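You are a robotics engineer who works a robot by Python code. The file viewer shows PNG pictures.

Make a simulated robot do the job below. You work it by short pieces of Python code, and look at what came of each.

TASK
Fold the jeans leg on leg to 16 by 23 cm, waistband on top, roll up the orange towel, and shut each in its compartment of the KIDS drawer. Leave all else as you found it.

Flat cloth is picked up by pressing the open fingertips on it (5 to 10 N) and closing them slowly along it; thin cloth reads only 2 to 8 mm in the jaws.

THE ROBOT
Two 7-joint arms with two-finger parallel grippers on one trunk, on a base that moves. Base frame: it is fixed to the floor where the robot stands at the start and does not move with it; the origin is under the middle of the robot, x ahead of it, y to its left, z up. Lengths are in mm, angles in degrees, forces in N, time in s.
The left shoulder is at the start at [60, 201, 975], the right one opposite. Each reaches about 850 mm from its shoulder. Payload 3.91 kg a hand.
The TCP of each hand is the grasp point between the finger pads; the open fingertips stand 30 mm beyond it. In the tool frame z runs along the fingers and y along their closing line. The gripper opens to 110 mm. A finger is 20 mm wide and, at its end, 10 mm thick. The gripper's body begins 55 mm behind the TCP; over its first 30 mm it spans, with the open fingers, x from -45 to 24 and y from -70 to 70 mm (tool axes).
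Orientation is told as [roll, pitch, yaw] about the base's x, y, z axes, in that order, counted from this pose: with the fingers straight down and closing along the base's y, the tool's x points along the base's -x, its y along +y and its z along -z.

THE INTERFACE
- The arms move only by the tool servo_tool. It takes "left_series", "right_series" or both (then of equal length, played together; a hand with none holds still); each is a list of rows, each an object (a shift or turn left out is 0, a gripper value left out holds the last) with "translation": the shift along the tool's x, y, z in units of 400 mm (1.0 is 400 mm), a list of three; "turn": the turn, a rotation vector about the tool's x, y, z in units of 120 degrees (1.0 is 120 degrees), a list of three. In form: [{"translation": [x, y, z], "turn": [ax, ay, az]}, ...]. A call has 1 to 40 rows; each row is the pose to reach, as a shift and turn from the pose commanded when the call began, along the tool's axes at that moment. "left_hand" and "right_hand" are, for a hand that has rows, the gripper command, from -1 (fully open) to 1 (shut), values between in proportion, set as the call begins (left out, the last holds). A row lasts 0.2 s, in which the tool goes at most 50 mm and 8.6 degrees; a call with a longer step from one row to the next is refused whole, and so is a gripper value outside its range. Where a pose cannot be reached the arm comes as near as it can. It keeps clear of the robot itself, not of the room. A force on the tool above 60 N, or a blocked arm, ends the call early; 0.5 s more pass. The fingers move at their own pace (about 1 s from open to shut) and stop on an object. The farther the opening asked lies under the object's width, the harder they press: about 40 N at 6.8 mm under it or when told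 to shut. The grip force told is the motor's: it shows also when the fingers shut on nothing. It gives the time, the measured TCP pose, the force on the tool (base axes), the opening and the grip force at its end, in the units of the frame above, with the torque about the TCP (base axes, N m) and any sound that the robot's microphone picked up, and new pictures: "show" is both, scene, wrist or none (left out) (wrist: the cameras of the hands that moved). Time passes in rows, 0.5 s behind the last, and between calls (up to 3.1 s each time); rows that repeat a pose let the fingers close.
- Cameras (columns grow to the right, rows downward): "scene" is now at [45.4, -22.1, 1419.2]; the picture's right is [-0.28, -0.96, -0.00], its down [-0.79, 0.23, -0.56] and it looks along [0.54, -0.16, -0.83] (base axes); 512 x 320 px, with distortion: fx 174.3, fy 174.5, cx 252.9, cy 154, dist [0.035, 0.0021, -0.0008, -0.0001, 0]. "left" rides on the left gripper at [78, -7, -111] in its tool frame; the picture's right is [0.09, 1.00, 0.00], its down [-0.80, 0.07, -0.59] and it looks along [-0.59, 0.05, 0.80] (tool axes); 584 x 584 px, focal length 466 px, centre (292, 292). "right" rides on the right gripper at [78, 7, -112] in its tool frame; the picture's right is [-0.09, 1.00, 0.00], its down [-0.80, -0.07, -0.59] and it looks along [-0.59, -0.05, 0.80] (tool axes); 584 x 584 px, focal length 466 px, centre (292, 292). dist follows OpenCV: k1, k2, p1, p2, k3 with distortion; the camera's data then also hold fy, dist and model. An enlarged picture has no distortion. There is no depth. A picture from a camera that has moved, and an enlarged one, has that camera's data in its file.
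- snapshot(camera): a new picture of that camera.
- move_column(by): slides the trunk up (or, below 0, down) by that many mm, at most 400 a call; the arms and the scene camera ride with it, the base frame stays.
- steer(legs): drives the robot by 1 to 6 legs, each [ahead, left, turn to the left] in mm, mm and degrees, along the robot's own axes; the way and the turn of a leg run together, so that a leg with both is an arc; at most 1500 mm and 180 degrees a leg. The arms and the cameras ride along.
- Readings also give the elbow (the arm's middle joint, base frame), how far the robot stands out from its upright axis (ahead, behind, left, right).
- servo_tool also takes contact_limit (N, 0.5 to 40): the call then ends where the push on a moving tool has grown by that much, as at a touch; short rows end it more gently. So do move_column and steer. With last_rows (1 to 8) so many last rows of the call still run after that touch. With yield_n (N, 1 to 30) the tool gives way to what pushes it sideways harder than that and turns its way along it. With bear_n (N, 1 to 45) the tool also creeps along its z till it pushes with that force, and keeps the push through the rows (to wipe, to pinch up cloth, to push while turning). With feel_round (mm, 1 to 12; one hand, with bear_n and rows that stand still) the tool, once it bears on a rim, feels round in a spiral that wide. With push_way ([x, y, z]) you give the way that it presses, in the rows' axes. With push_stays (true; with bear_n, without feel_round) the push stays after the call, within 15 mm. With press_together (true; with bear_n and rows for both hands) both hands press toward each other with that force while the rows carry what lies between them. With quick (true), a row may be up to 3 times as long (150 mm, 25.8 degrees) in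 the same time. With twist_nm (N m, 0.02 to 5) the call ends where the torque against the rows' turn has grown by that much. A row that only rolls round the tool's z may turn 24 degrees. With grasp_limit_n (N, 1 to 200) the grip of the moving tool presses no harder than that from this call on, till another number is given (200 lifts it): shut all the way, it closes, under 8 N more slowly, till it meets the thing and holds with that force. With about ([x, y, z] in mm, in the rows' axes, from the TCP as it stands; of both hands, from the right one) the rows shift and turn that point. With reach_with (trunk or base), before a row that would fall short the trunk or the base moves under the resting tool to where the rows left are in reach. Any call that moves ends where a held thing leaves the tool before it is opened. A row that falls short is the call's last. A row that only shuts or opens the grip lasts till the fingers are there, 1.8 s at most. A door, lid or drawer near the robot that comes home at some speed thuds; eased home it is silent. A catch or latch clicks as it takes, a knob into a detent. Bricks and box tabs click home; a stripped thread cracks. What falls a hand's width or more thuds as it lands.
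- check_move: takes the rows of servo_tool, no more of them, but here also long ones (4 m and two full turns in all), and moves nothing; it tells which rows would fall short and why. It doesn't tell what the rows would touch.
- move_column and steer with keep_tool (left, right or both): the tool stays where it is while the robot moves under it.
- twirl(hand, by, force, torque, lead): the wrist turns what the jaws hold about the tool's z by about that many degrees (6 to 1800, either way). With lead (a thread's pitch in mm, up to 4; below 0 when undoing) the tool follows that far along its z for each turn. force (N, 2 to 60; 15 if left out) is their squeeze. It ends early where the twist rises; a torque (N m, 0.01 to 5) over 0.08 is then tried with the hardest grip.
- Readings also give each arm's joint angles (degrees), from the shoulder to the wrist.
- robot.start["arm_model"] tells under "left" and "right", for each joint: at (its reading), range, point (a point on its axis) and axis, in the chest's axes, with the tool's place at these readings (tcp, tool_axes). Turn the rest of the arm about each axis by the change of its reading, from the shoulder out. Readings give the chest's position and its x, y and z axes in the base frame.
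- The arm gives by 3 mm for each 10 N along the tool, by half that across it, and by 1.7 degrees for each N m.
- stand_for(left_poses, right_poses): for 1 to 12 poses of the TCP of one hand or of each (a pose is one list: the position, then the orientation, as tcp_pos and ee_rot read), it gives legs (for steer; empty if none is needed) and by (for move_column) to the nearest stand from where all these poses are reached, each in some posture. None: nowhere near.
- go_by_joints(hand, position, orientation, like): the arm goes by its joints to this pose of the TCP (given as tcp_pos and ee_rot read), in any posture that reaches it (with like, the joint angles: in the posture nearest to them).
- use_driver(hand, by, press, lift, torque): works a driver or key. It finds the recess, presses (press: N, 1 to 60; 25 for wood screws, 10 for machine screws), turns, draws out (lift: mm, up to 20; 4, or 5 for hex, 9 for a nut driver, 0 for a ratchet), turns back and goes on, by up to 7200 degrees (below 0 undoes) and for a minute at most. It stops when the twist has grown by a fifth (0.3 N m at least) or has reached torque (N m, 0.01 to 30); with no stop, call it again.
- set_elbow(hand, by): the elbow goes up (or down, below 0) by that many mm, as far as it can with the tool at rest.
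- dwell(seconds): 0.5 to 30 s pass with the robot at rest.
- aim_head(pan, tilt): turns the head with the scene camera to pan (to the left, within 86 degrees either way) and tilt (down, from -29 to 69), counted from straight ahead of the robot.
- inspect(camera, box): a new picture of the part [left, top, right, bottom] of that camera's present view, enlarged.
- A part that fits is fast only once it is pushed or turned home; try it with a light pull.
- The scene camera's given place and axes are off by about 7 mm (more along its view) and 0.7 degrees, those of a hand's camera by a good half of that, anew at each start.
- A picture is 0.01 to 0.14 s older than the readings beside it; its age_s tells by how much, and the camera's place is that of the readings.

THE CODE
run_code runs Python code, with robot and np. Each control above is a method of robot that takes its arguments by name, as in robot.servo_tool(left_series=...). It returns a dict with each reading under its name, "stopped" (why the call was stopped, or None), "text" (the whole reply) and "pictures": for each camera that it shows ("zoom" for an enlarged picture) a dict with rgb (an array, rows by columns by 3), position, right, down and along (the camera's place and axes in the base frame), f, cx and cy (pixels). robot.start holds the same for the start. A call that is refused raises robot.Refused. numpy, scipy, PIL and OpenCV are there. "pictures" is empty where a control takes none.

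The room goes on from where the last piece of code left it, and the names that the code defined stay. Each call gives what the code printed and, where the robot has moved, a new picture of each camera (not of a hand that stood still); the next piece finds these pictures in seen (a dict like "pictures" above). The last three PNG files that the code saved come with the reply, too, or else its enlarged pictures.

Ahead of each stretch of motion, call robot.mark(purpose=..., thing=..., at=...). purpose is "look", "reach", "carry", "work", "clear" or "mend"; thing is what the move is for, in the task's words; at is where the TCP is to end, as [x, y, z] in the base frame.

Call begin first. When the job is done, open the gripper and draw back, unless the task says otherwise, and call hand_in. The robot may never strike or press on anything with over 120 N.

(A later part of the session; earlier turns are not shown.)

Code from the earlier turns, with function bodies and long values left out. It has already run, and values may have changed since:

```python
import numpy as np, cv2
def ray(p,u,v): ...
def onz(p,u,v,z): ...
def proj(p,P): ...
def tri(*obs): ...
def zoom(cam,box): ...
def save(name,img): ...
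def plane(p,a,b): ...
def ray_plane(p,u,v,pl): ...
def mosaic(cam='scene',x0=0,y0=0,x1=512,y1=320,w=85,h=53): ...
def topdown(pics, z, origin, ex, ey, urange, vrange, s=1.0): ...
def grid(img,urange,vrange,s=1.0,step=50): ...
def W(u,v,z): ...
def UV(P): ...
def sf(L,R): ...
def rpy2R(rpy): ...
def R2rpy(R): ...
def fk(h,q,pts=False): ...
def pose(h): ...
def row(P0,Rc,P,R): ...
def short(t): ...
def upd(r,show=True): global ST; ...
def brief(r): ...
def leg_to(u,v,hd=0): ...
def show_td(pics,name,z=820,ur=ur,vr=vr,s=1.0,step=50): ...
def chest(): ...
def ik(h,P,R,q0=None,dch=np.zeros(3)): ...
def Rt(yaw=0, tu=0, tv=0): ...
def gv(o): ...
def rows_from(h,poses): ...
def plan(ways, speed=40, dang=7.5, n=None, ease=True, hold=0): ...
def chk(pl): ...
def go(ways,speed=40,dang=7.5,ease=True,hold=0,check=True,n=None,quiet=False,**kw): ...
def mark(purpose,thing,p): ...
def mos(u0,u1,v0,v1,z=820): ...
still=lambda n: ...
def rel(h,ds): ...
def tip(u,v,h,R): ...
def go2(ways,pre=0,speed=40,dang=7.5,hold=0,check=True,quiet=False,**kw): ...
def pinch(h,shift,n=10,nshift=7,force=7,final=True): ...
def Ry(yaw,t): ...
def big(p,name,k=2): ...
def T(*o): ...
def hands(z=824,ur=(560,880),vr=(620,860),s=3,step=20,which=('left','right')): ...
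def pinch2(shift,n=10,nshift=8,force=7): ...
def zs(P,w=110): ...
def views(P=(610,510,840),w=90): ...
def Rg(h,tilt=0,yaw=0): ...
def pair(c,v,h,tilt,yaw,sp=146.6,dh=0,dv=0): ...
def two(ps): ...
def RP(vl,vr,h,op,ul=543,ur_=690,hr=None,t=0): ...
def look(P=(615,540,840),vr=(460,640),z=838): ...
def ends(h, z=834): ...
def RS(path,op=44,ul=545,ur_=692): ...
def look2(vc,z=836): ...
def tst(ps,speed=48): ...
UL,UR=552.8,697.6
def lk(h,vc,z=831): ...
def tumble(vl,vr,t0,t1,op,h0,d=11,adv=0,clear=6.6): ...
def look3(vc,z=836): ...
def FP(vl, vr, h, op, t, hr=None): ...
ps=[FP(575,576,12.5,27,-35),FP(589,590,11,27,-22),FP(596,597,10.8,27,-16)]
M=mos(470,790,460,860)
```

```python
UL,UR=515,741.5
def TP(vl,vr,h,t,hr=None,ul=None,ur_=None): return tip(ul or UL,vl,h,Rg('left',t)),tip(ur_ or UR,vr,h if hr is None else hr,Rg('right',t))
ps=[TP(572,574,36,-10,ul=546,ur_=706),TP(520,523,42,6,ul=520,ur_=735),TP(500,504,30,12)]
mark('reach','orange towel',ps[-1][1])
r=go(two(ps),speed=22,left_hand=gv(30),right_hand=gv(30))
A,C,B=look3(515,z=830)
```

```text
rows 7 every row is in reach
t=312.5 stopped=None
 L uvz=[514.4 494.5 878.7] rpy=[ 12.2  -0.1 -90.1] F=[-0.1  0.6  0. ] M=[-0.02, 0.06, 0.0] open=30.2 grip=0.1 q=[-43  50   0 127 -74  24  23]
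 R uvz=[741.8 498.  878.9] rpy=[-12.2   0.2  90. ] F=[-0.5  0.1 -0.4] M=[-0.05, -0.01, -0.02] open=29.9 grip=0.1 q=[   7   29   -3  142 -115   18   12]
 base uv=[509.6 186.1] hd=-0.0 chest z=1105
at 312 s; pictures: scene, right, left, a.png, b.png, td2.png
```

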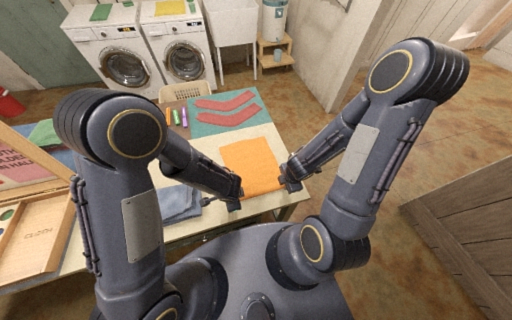

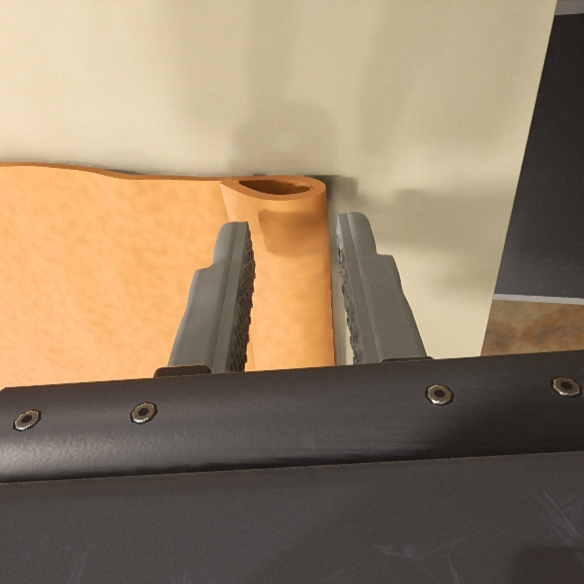

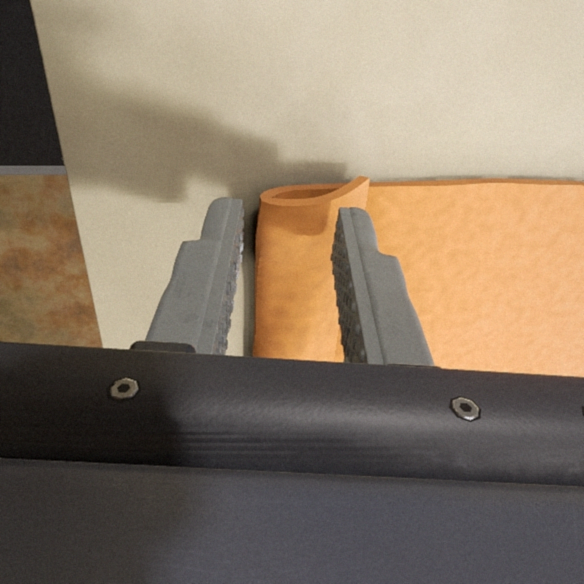

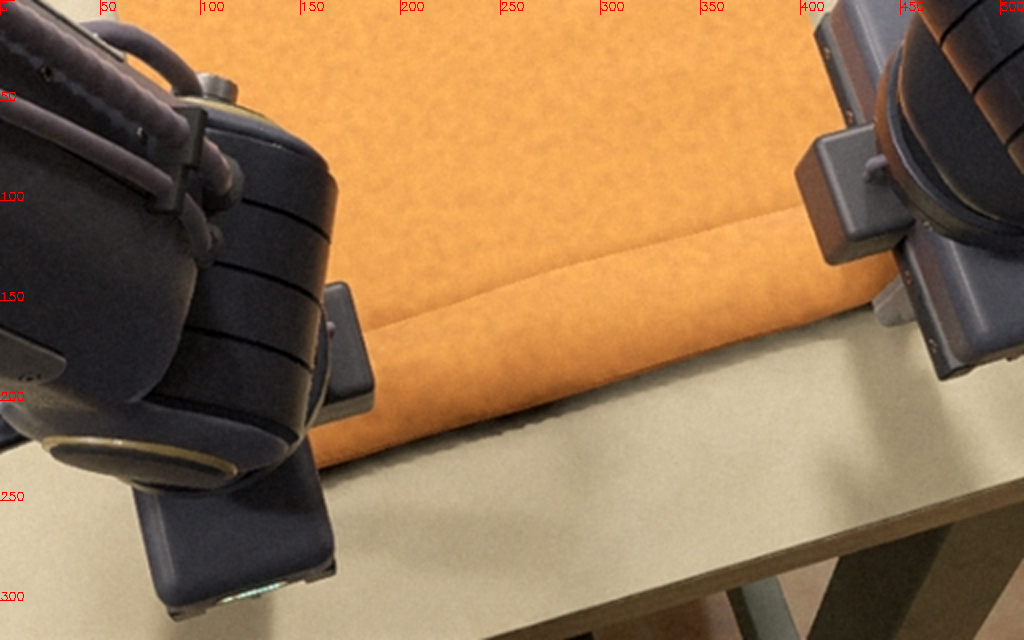

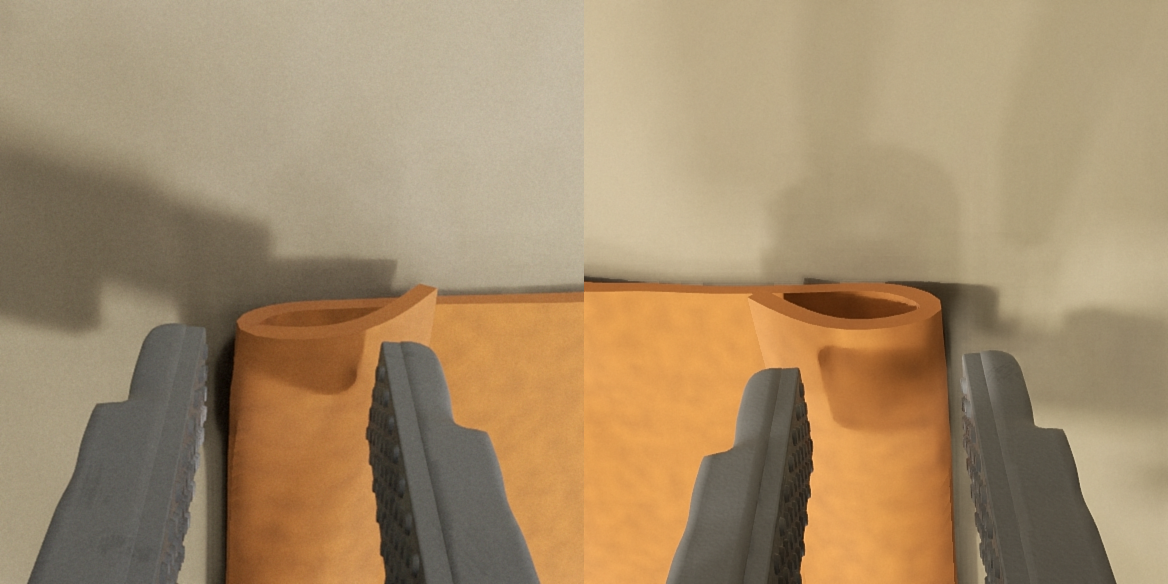

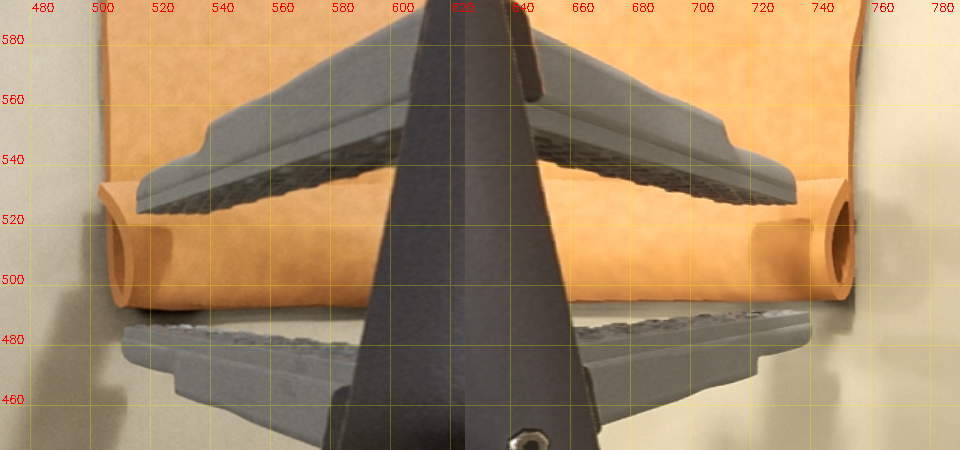

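```python
UL,UR=515.5,741.5
ps=[TP(503.3,506.3,9,12)]
mark('reach','orange towel',ps[-1][1])
r=go(two(ps),speed=12,quiet=True)
r=pinch2((0,-4,0),n=8,nshift=8,force=6)
A,C,B=look3(515,z=832)
```

```text
rows 3 every row is in reach
t=314.8 stopped=None
 L uvz=[515.8 497.4 854.6] rpy=[ 12.2   0.  -90. ] F=[-0.7  1.   9.4] M=[0.0, 0.21, 0.02] open=29.9 grip=0.1 q=[-45  55  -5 126 -81  19  31]
 R uvz=[741.6 500.6 854.5] rpy=[-12.1   0.3  90.1] F=[ 1.5 -0.1  7.7] M=[-0.1, 0.09, 0.04] open=29.6 grip=0.0 q=[  14   36    2  141 -126   23   21]
 base uv=[509.6 186.1] hd=-0.1 chest z=1105
t=318.2 stopped=None
 L uvz=[516.3 495.5 853.3] rpy=[ 12.4   0.1 -90. ] F=[-0.1  2.3  6.5] M=[-0.01, -0.08, 0.03] open=17.1 grip=4.4 q=[-46  55  -5 126 -82  19  32]
 R uvz=[740.8 498.  853.7] rpy=[-12.1   0.1  90. ] F=[-0.5  0.8  5.8] M=[0.01, -0.13, -0.01] open=15.7 grip=5.2 q=[  15   36    3  142 -127   23   22]
 base uv=[509.6 186.1] hd=-0.1 chest z=1105
t=319.4 stopped=None
 L uvz=[516.3 495.1 854. ] rpy=[ 12.2   0.1 -90. ] F=[1.  2.2 7.9] M=[-0.03, -0.09, 0.03] open=8.1 grip=8.1 q=[-45  55  -5 126 -81  20  32]
 R uvz=[740.2 497.5 855.9] rpy=[-12.2   0.1  90.3] F=[-2.1  0.8  9.3] M=[0.05, -0.15, 0.01] open=7.0 grip=15.3 q=[  15   35    3  142 -126   23   21]
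 base uv=[509.6 186.1] hd=-0.0 chest z=1105
at 319 s; pictures: scene, right, left, a.png, b.png, td2.png
```

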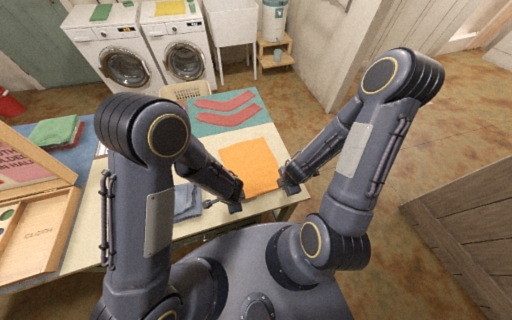

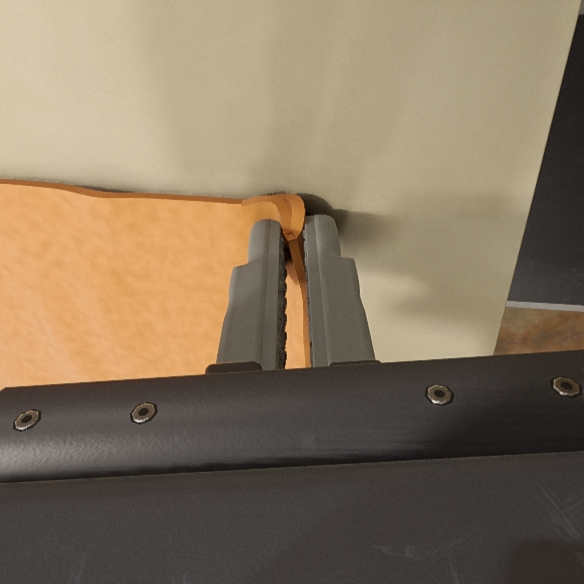

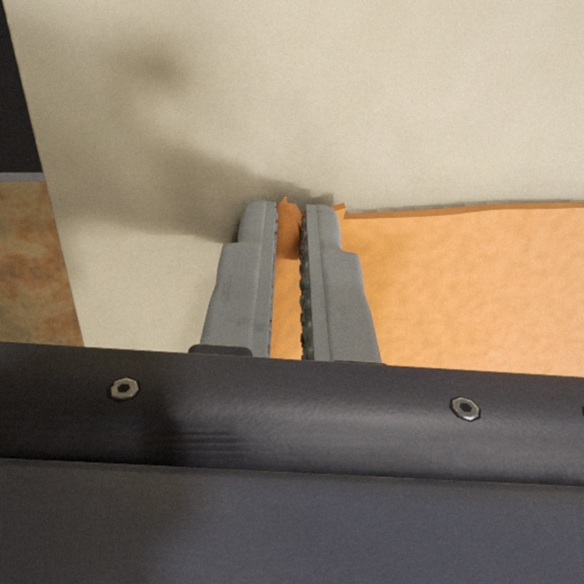

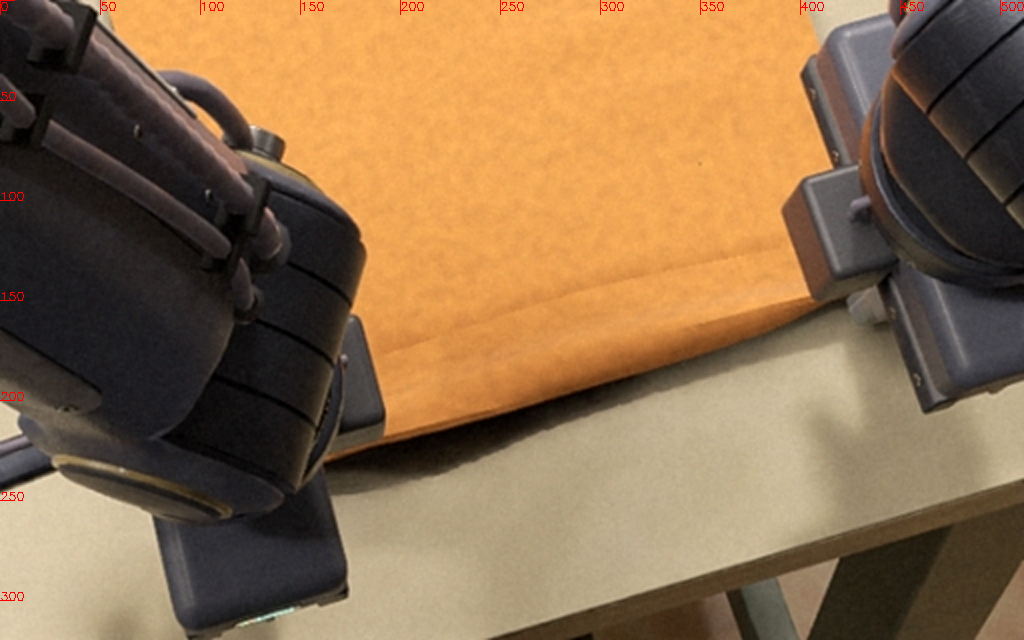

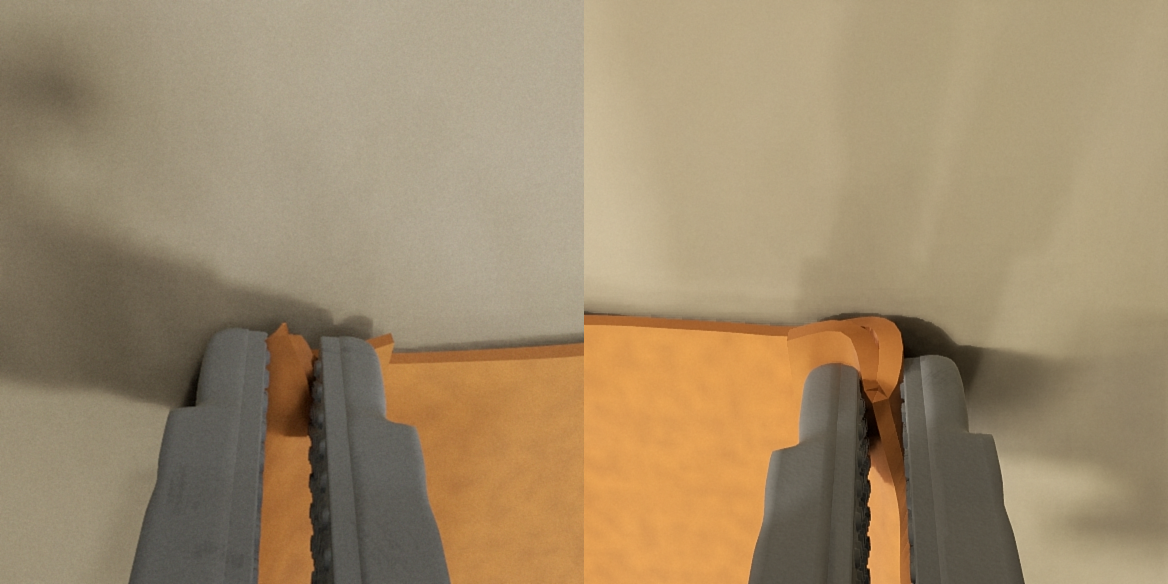

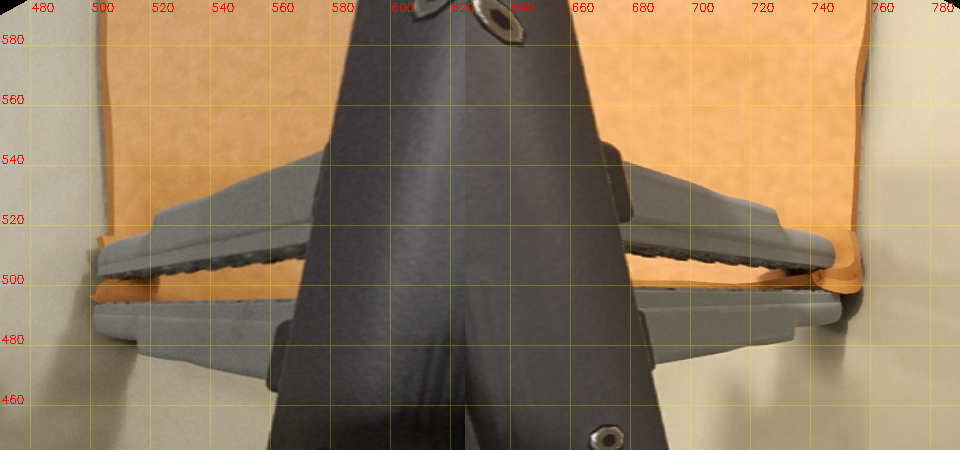

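```python
UL,UR=515.8,741.2
ps=[TP(*x) for x in [(506,508,18,6),(521,522,29,-14),(540,541,30,-36),(553,554,22,-42),(560,561,15.5,-32)]]
mark('work','orange towel',ps[-1][1])
r=go(two(ps),speed=12,dang=7,hold=1)
A,C,B=look3(555,z=832)
```

```text
rows 13 every row is in reach
t=322.3 stopped=None
 L uvz=[515.6 575.1 858.6] rpy=[-32.6  -0.1 -90. ] F=[2.7 0.4 0.5] M=[-0.05, 0.23, -0.03] open=4.1 grip=39.6 q=[ -4  71  26  82 -29  73 -42]
 R uvz=[741.6 575.8 859.3] rpy=[32.9  0.1 89.6] F=[-2.1 -0.3  4.2] M=[-0.08, 0.22, 0.02] open=4.6 grip=39.9 q=[ 15  54  11  93 -30  70 -69]
 base uv=[509.5 186. ] hd=-0.0 chest z=1105
at 322 s; pictures: scene, right, left, a.png, b.png, td2.png
```

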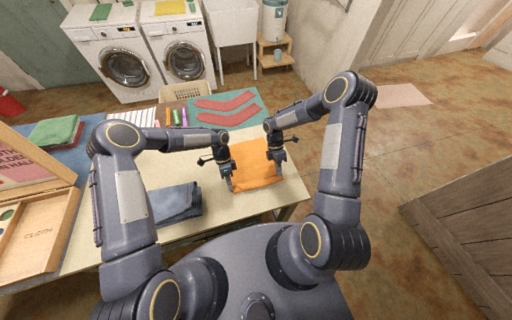

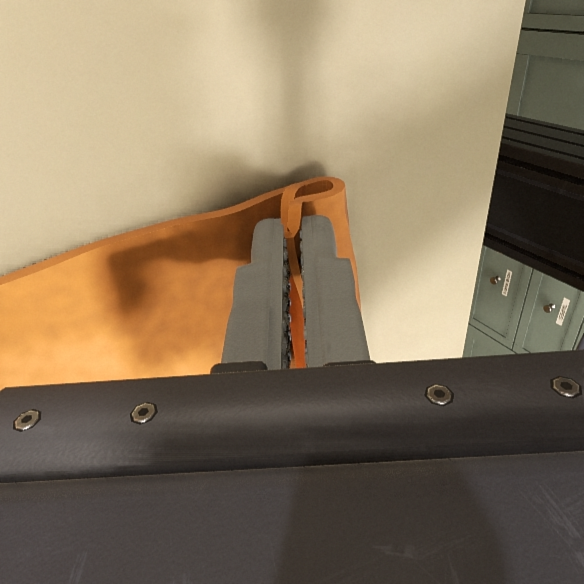

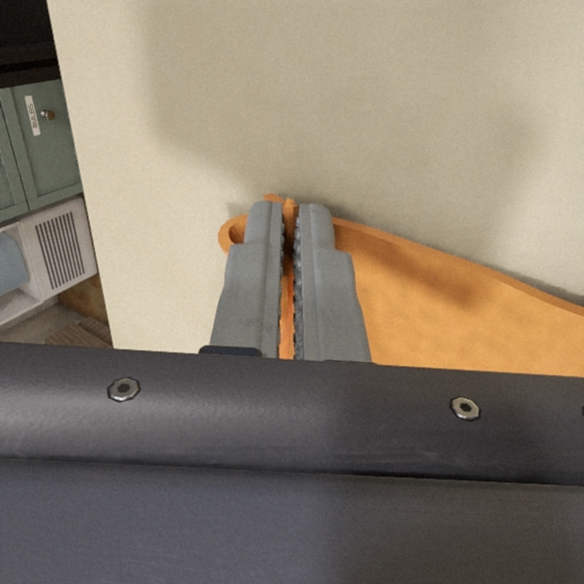

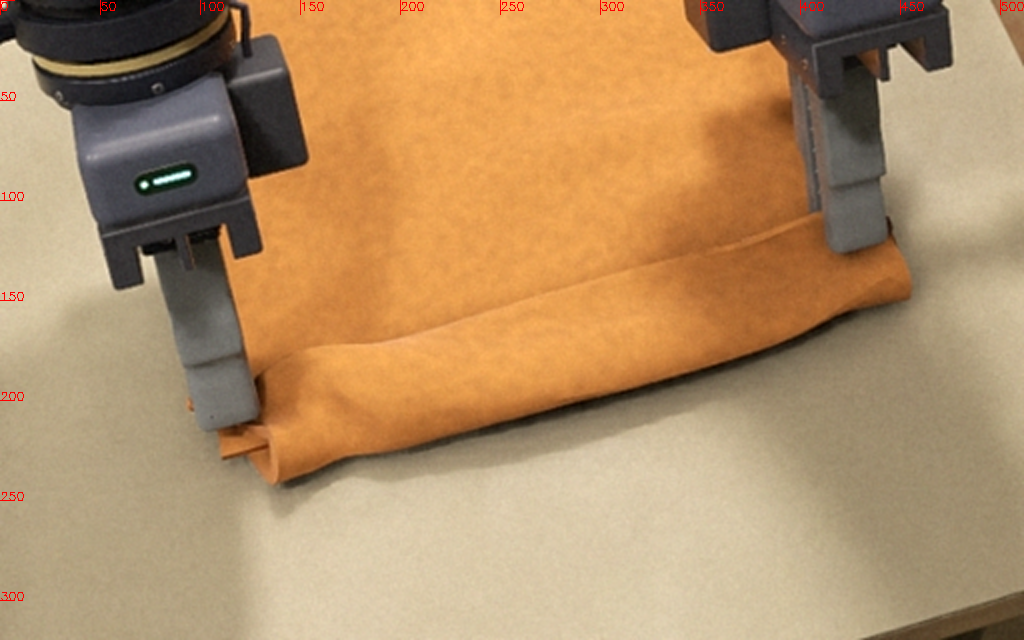

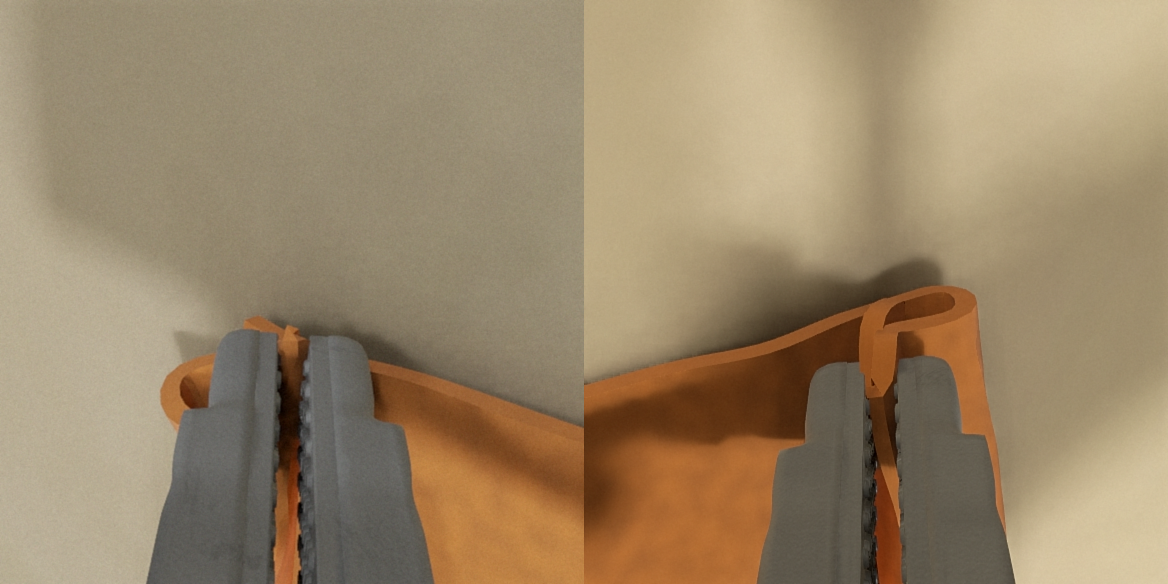

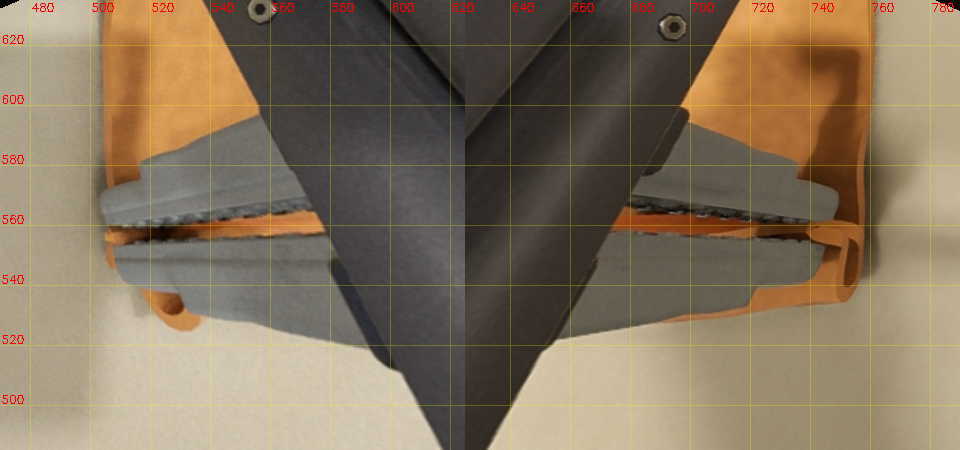

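```python
UL,UR=517,740.3
ps=[TP(564,565.5,15,-26),TP(565,566.5,13.5,-12)]
mark('work','orange towel',ps[-1][1])
r=go(two(ps),speed=5,dang=6)
A,C,B=look3(560,z=832)
```

```text
rows 5 every row is in reach
t=323.7 stopped=None
 L uvz=[516.4 571.2 863. ] rpy=[-12.   -0.2 -90. ] F=[1.6 0.2 1.4] M=[-0.06, 0.21, 0.0] open=4.1 grip=39.1 q=[-11  61  21  99 -41  51 -29]
 R uvz=[740.6 573.1 863.6] rpy=[11.9 -0.1 90.2] F=[-0.6 -0.6  6. ] M=[-0.15, 0.21, 0.02] open=4.6 grip=40.2 q=[ 14  43   9 110 -40  45 -62]
 base uv=[509.6 186.1] hd=-0.0 chest z=1105
at 324 s; pictures: scene, right, left, a.png, b.png, td2.png
```

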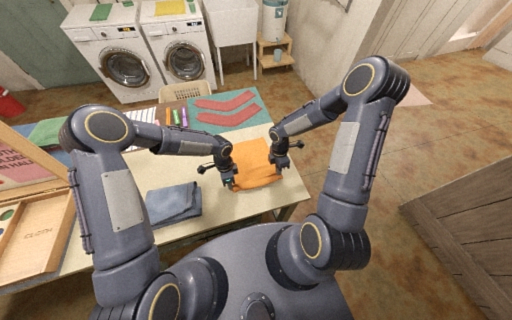

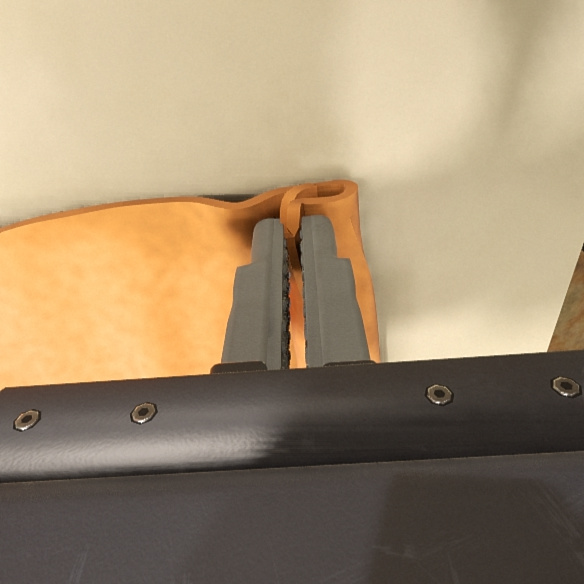

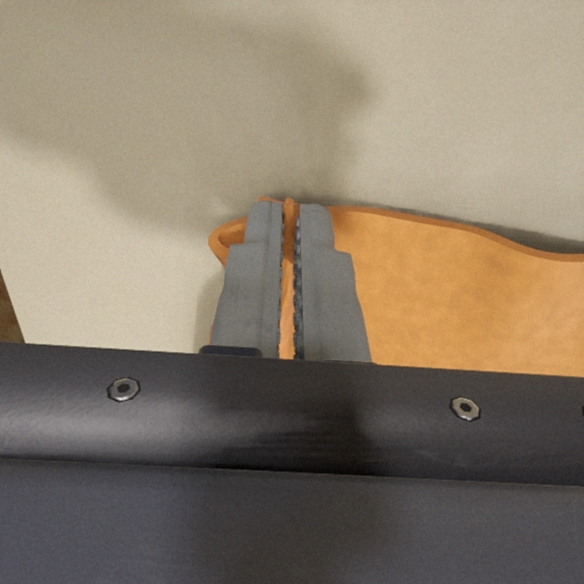

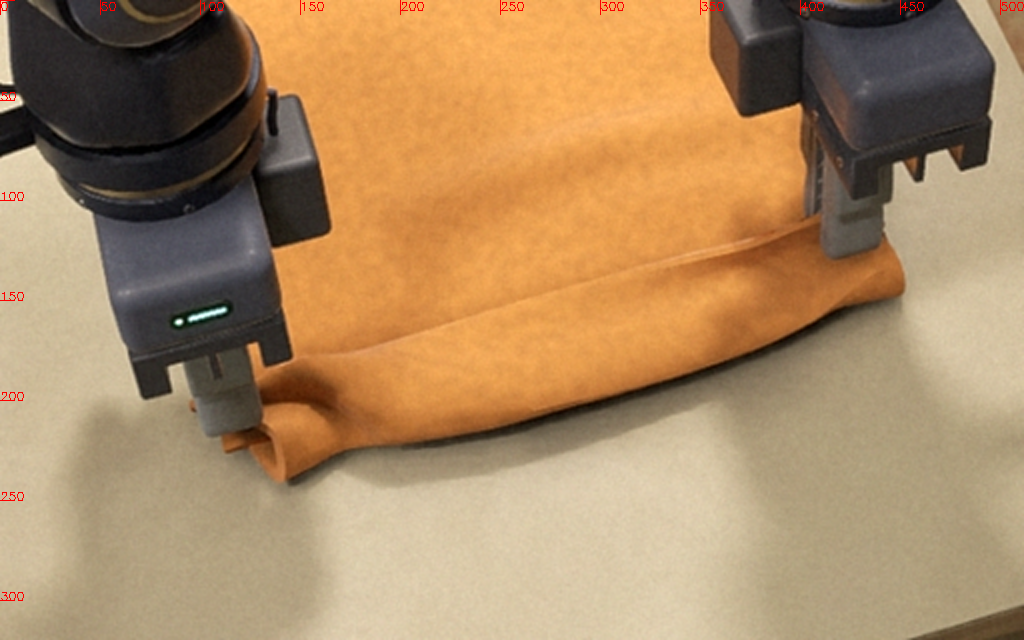

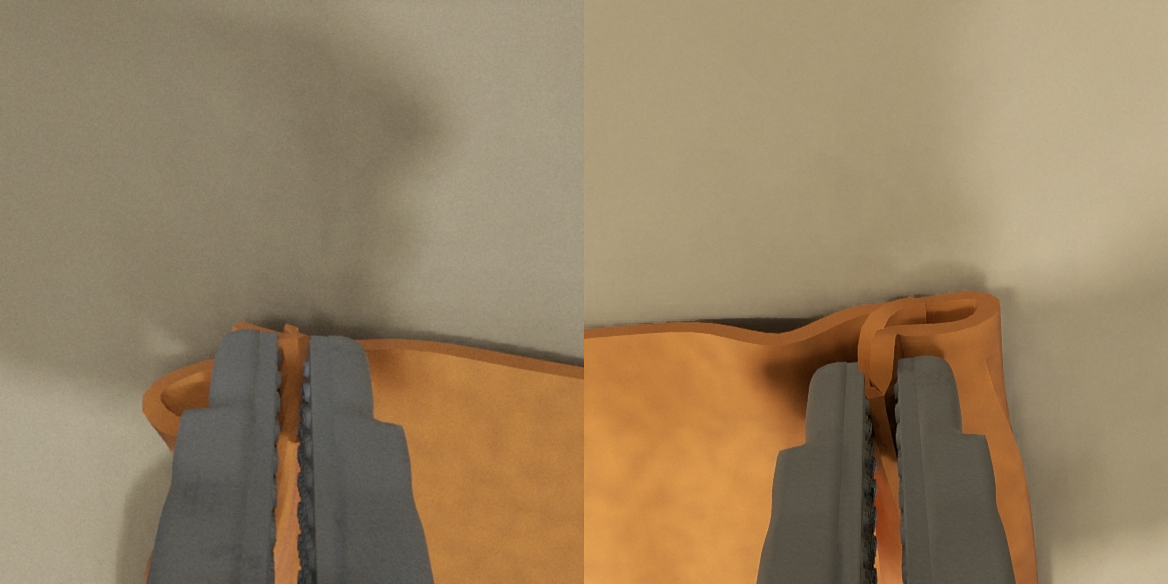

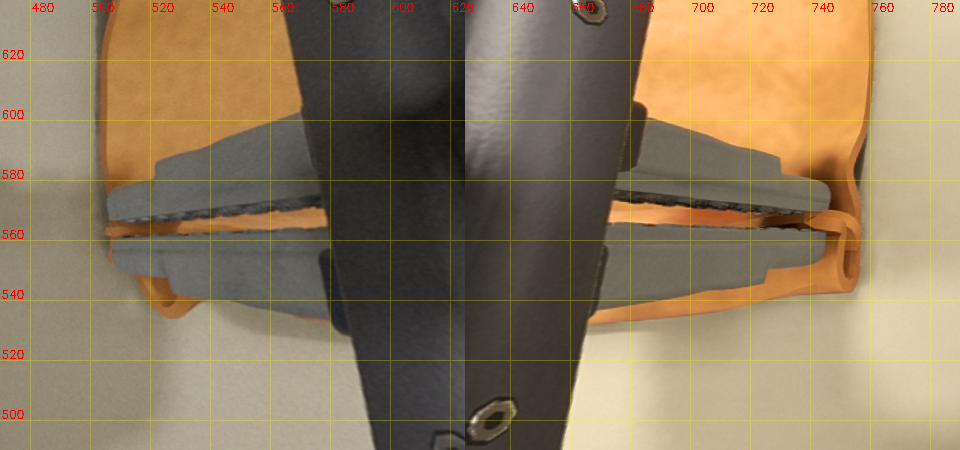

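```python
ps=[RP(563,564.5,15.5,30,UL,UR,t=-3)]
mark('work','orange towel',ps[-1][1])
r=go(two(ps),n=2,ease=False,hold=2,left_hand=gv(30),right_hand=gv(30))
A,C,B=look3(565,z=831)
```

```text
rows 4 every row is in reach
t=324.5 stopped=None
 L uvz=[516.7 579.7 865.3] rpy=[ -2.6  -0.1 -90. ] F=[0.1 0.3 0.2] M=[0.0, 0.05, 0.01] open=30.2 grip=0.1 q=[-16  57  16 104 -48  43 -21]
 R uvz=[740.6 581.1 864. ] rpy=[ 2.6  0.1 90. ] F=[-0.3  0.2  0.3] M=[-0.03, 0.0, 0.01] open=29.6 grip=0.1 q=[ 11  40   6 116 -47  34 -55]
 base uv=[509.6 186.1] hd=-0.0 chest z=1105
at 325 s; pictures: scene, right, left, a.png, b.png, td2.png
```

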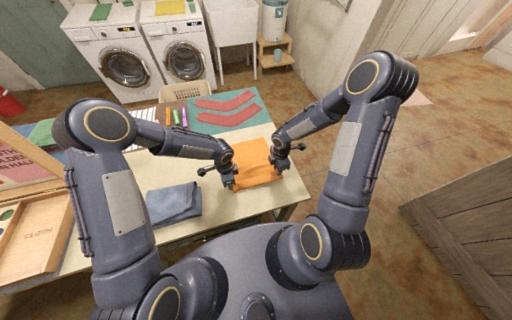

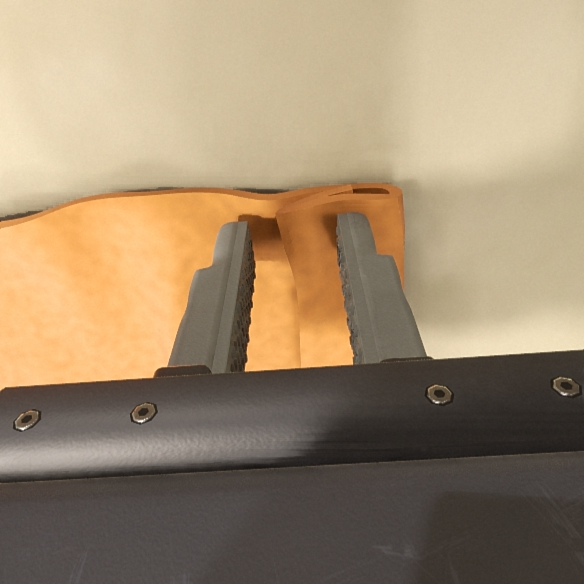

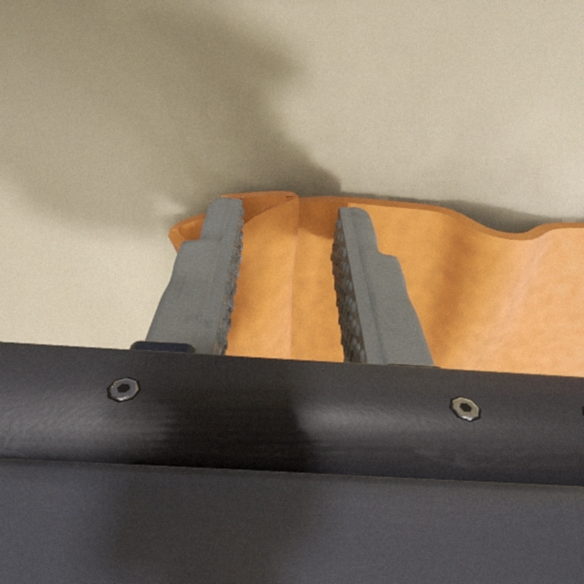

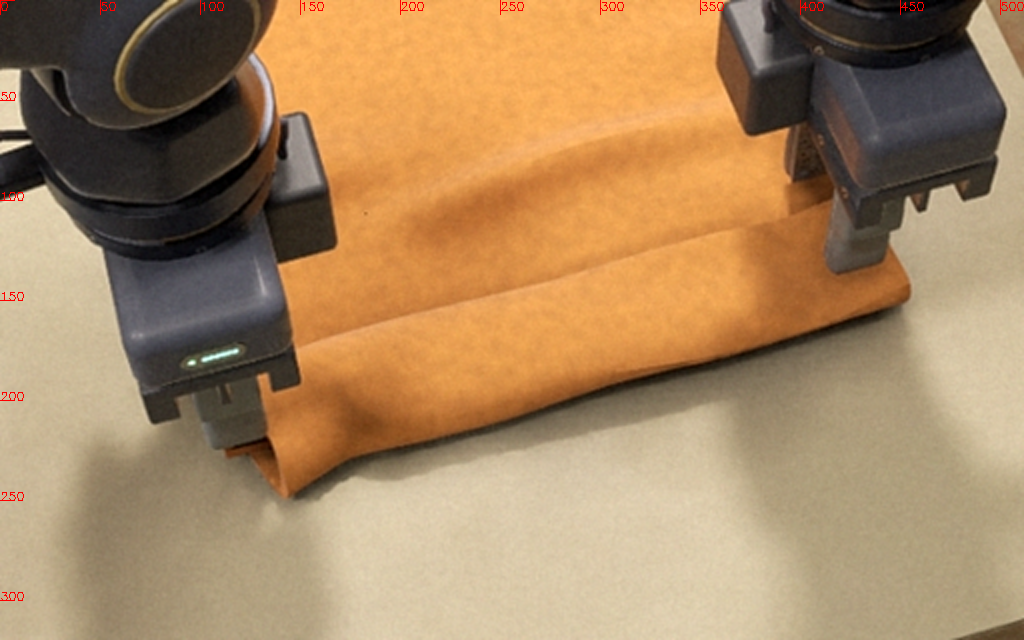

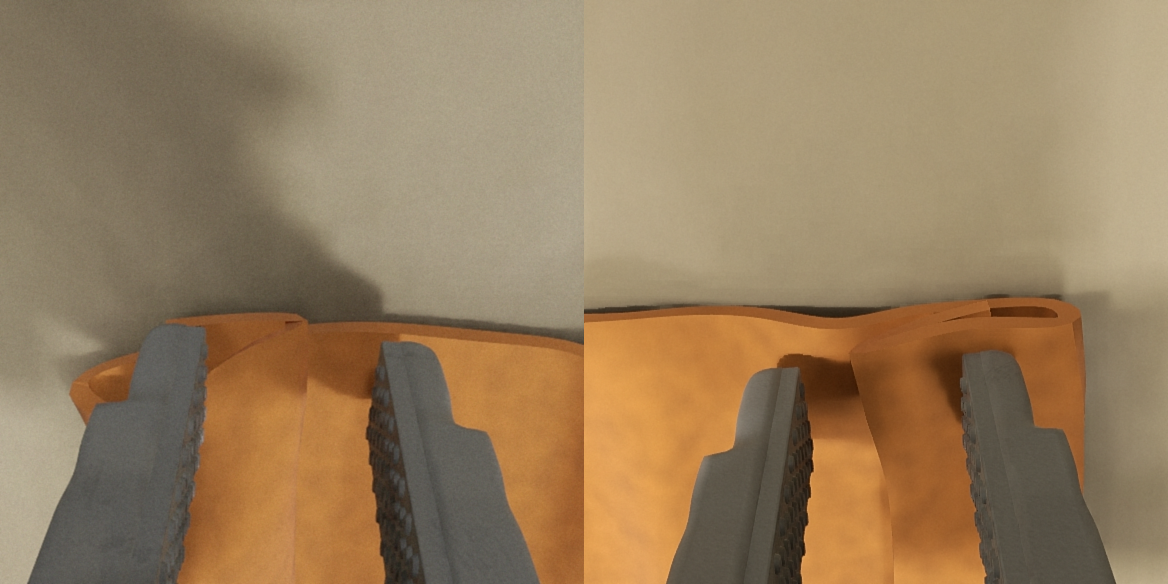

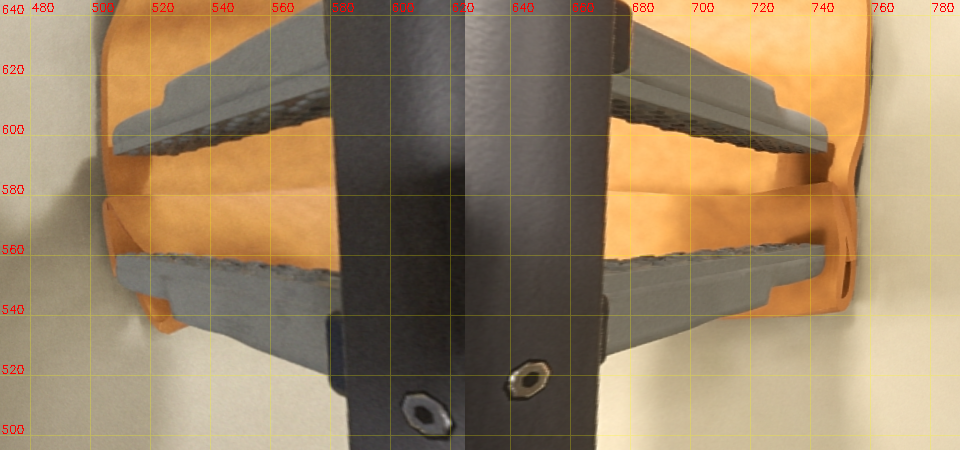

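```python
w=[tip(514,579,28,Rg('left',0)),tip(524,568,38,Rg('left',7)),tip(542,544,32,Rg('left',18))]
mark('reach','orange towel',w[-1])
r=go({'left':w},speed=14)
lk('left',560,z=829)
```

```text
rows 6 every row is in reach
t=326.1 stopped=None
 L uvz=[542.1 534.2 880. ] rpy=[ 17.9   0.1 -89.9] F=[0.  0.7 0.2] M=[-0.01, 0.12, 0.01] open=30.2 grip=0.0 q=[-44  53  -2 120 -76  26  26]
 R uvz=[740.7 581.1 864.1] rpy=[ 2.5  0.1 90. ] F=[-0.5  0.2  0.2] M=[-0.06, 0.01, 0.0] open=29.6 grip=0.1 q=[ 11  40   6 116 -47  34 -55]
 base uv=[509.6 186.1] hd=-0.0 chest z=1105
at 326 s; pictures: scene, left, td2.png, a.png
```

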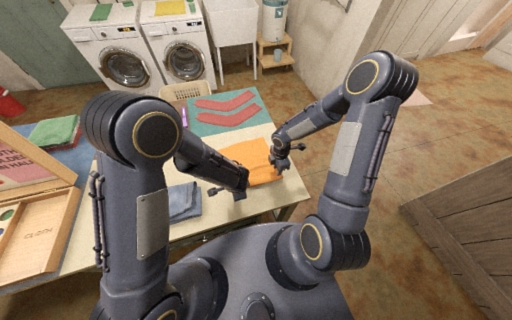

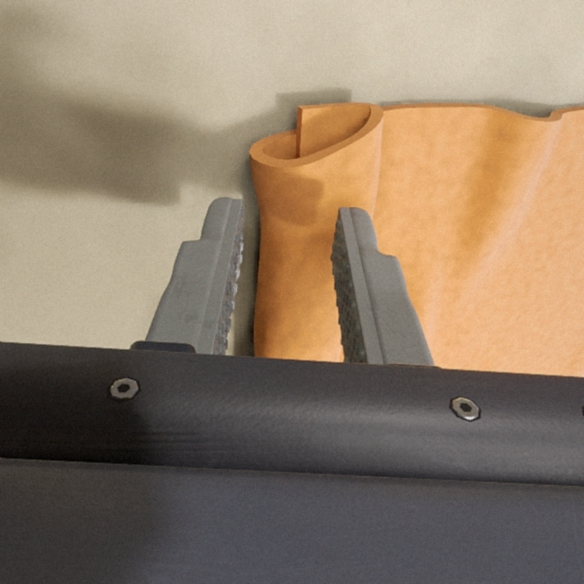

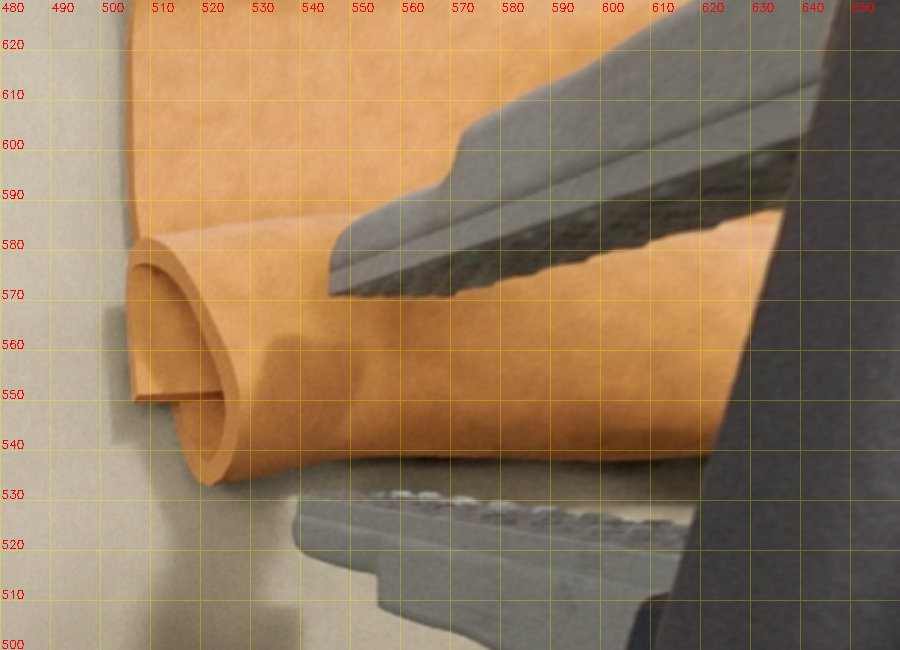

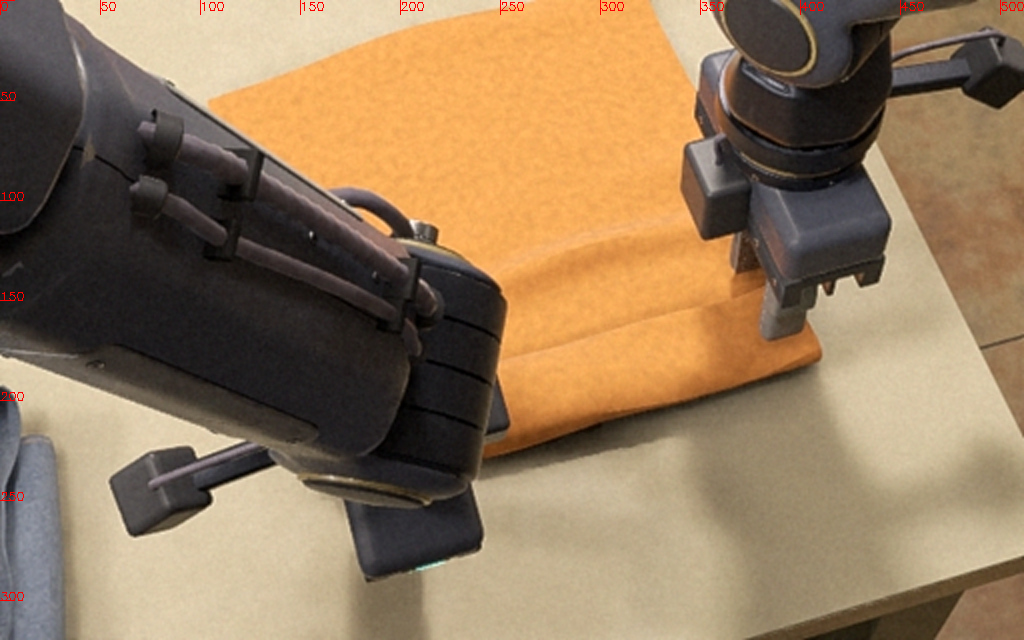

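```python
UL,UR=543,724
w=[tip(UL,550.8,8.5,Rg('left',16))]
mark('reach','orange towel',w[-1])
r=go({'left':w},speed=10,left_hand=gv(34),quiet=True)
w=[tip(741,580,28,Rg('right',0)),tip(736,570,38,Rg('right',7)),tip(UR,547,32,Rg('right',16))]
mark('reach','orange towel',w[-1])
r=go({'right':w},speed=14,right_hand=gv(34))
lk('right',560,z=829)
```

```text
rows 4 every row is in reach
rows 6 every row is in reach
t=329.1 stopped=None
 L uvz=[543.6 543.2 857.3] rpy=[ 16.1   0.3 -90. ] F=[-0.   0.2  0.9] M=[-0.04, 0.02, 0.0] open=34.2 grip=0.0 q=[-42  57  -2 117 -77  25  24]
 R uvz=[724.5 539.1 879.7] rpy=[-16.1  -0.2  90.1] F=[-0.6 -0.2 -0.3] M=[-0.05, -0.06, -0.03] open=33.6 grip=0.1 q=[   8   32    2  138 -115   21   15]
 base uv=[509.6 186.1] hd=-0.0 chest z=1106
at 329 s; pictures: scene, right, left, td2.png, a.png
```

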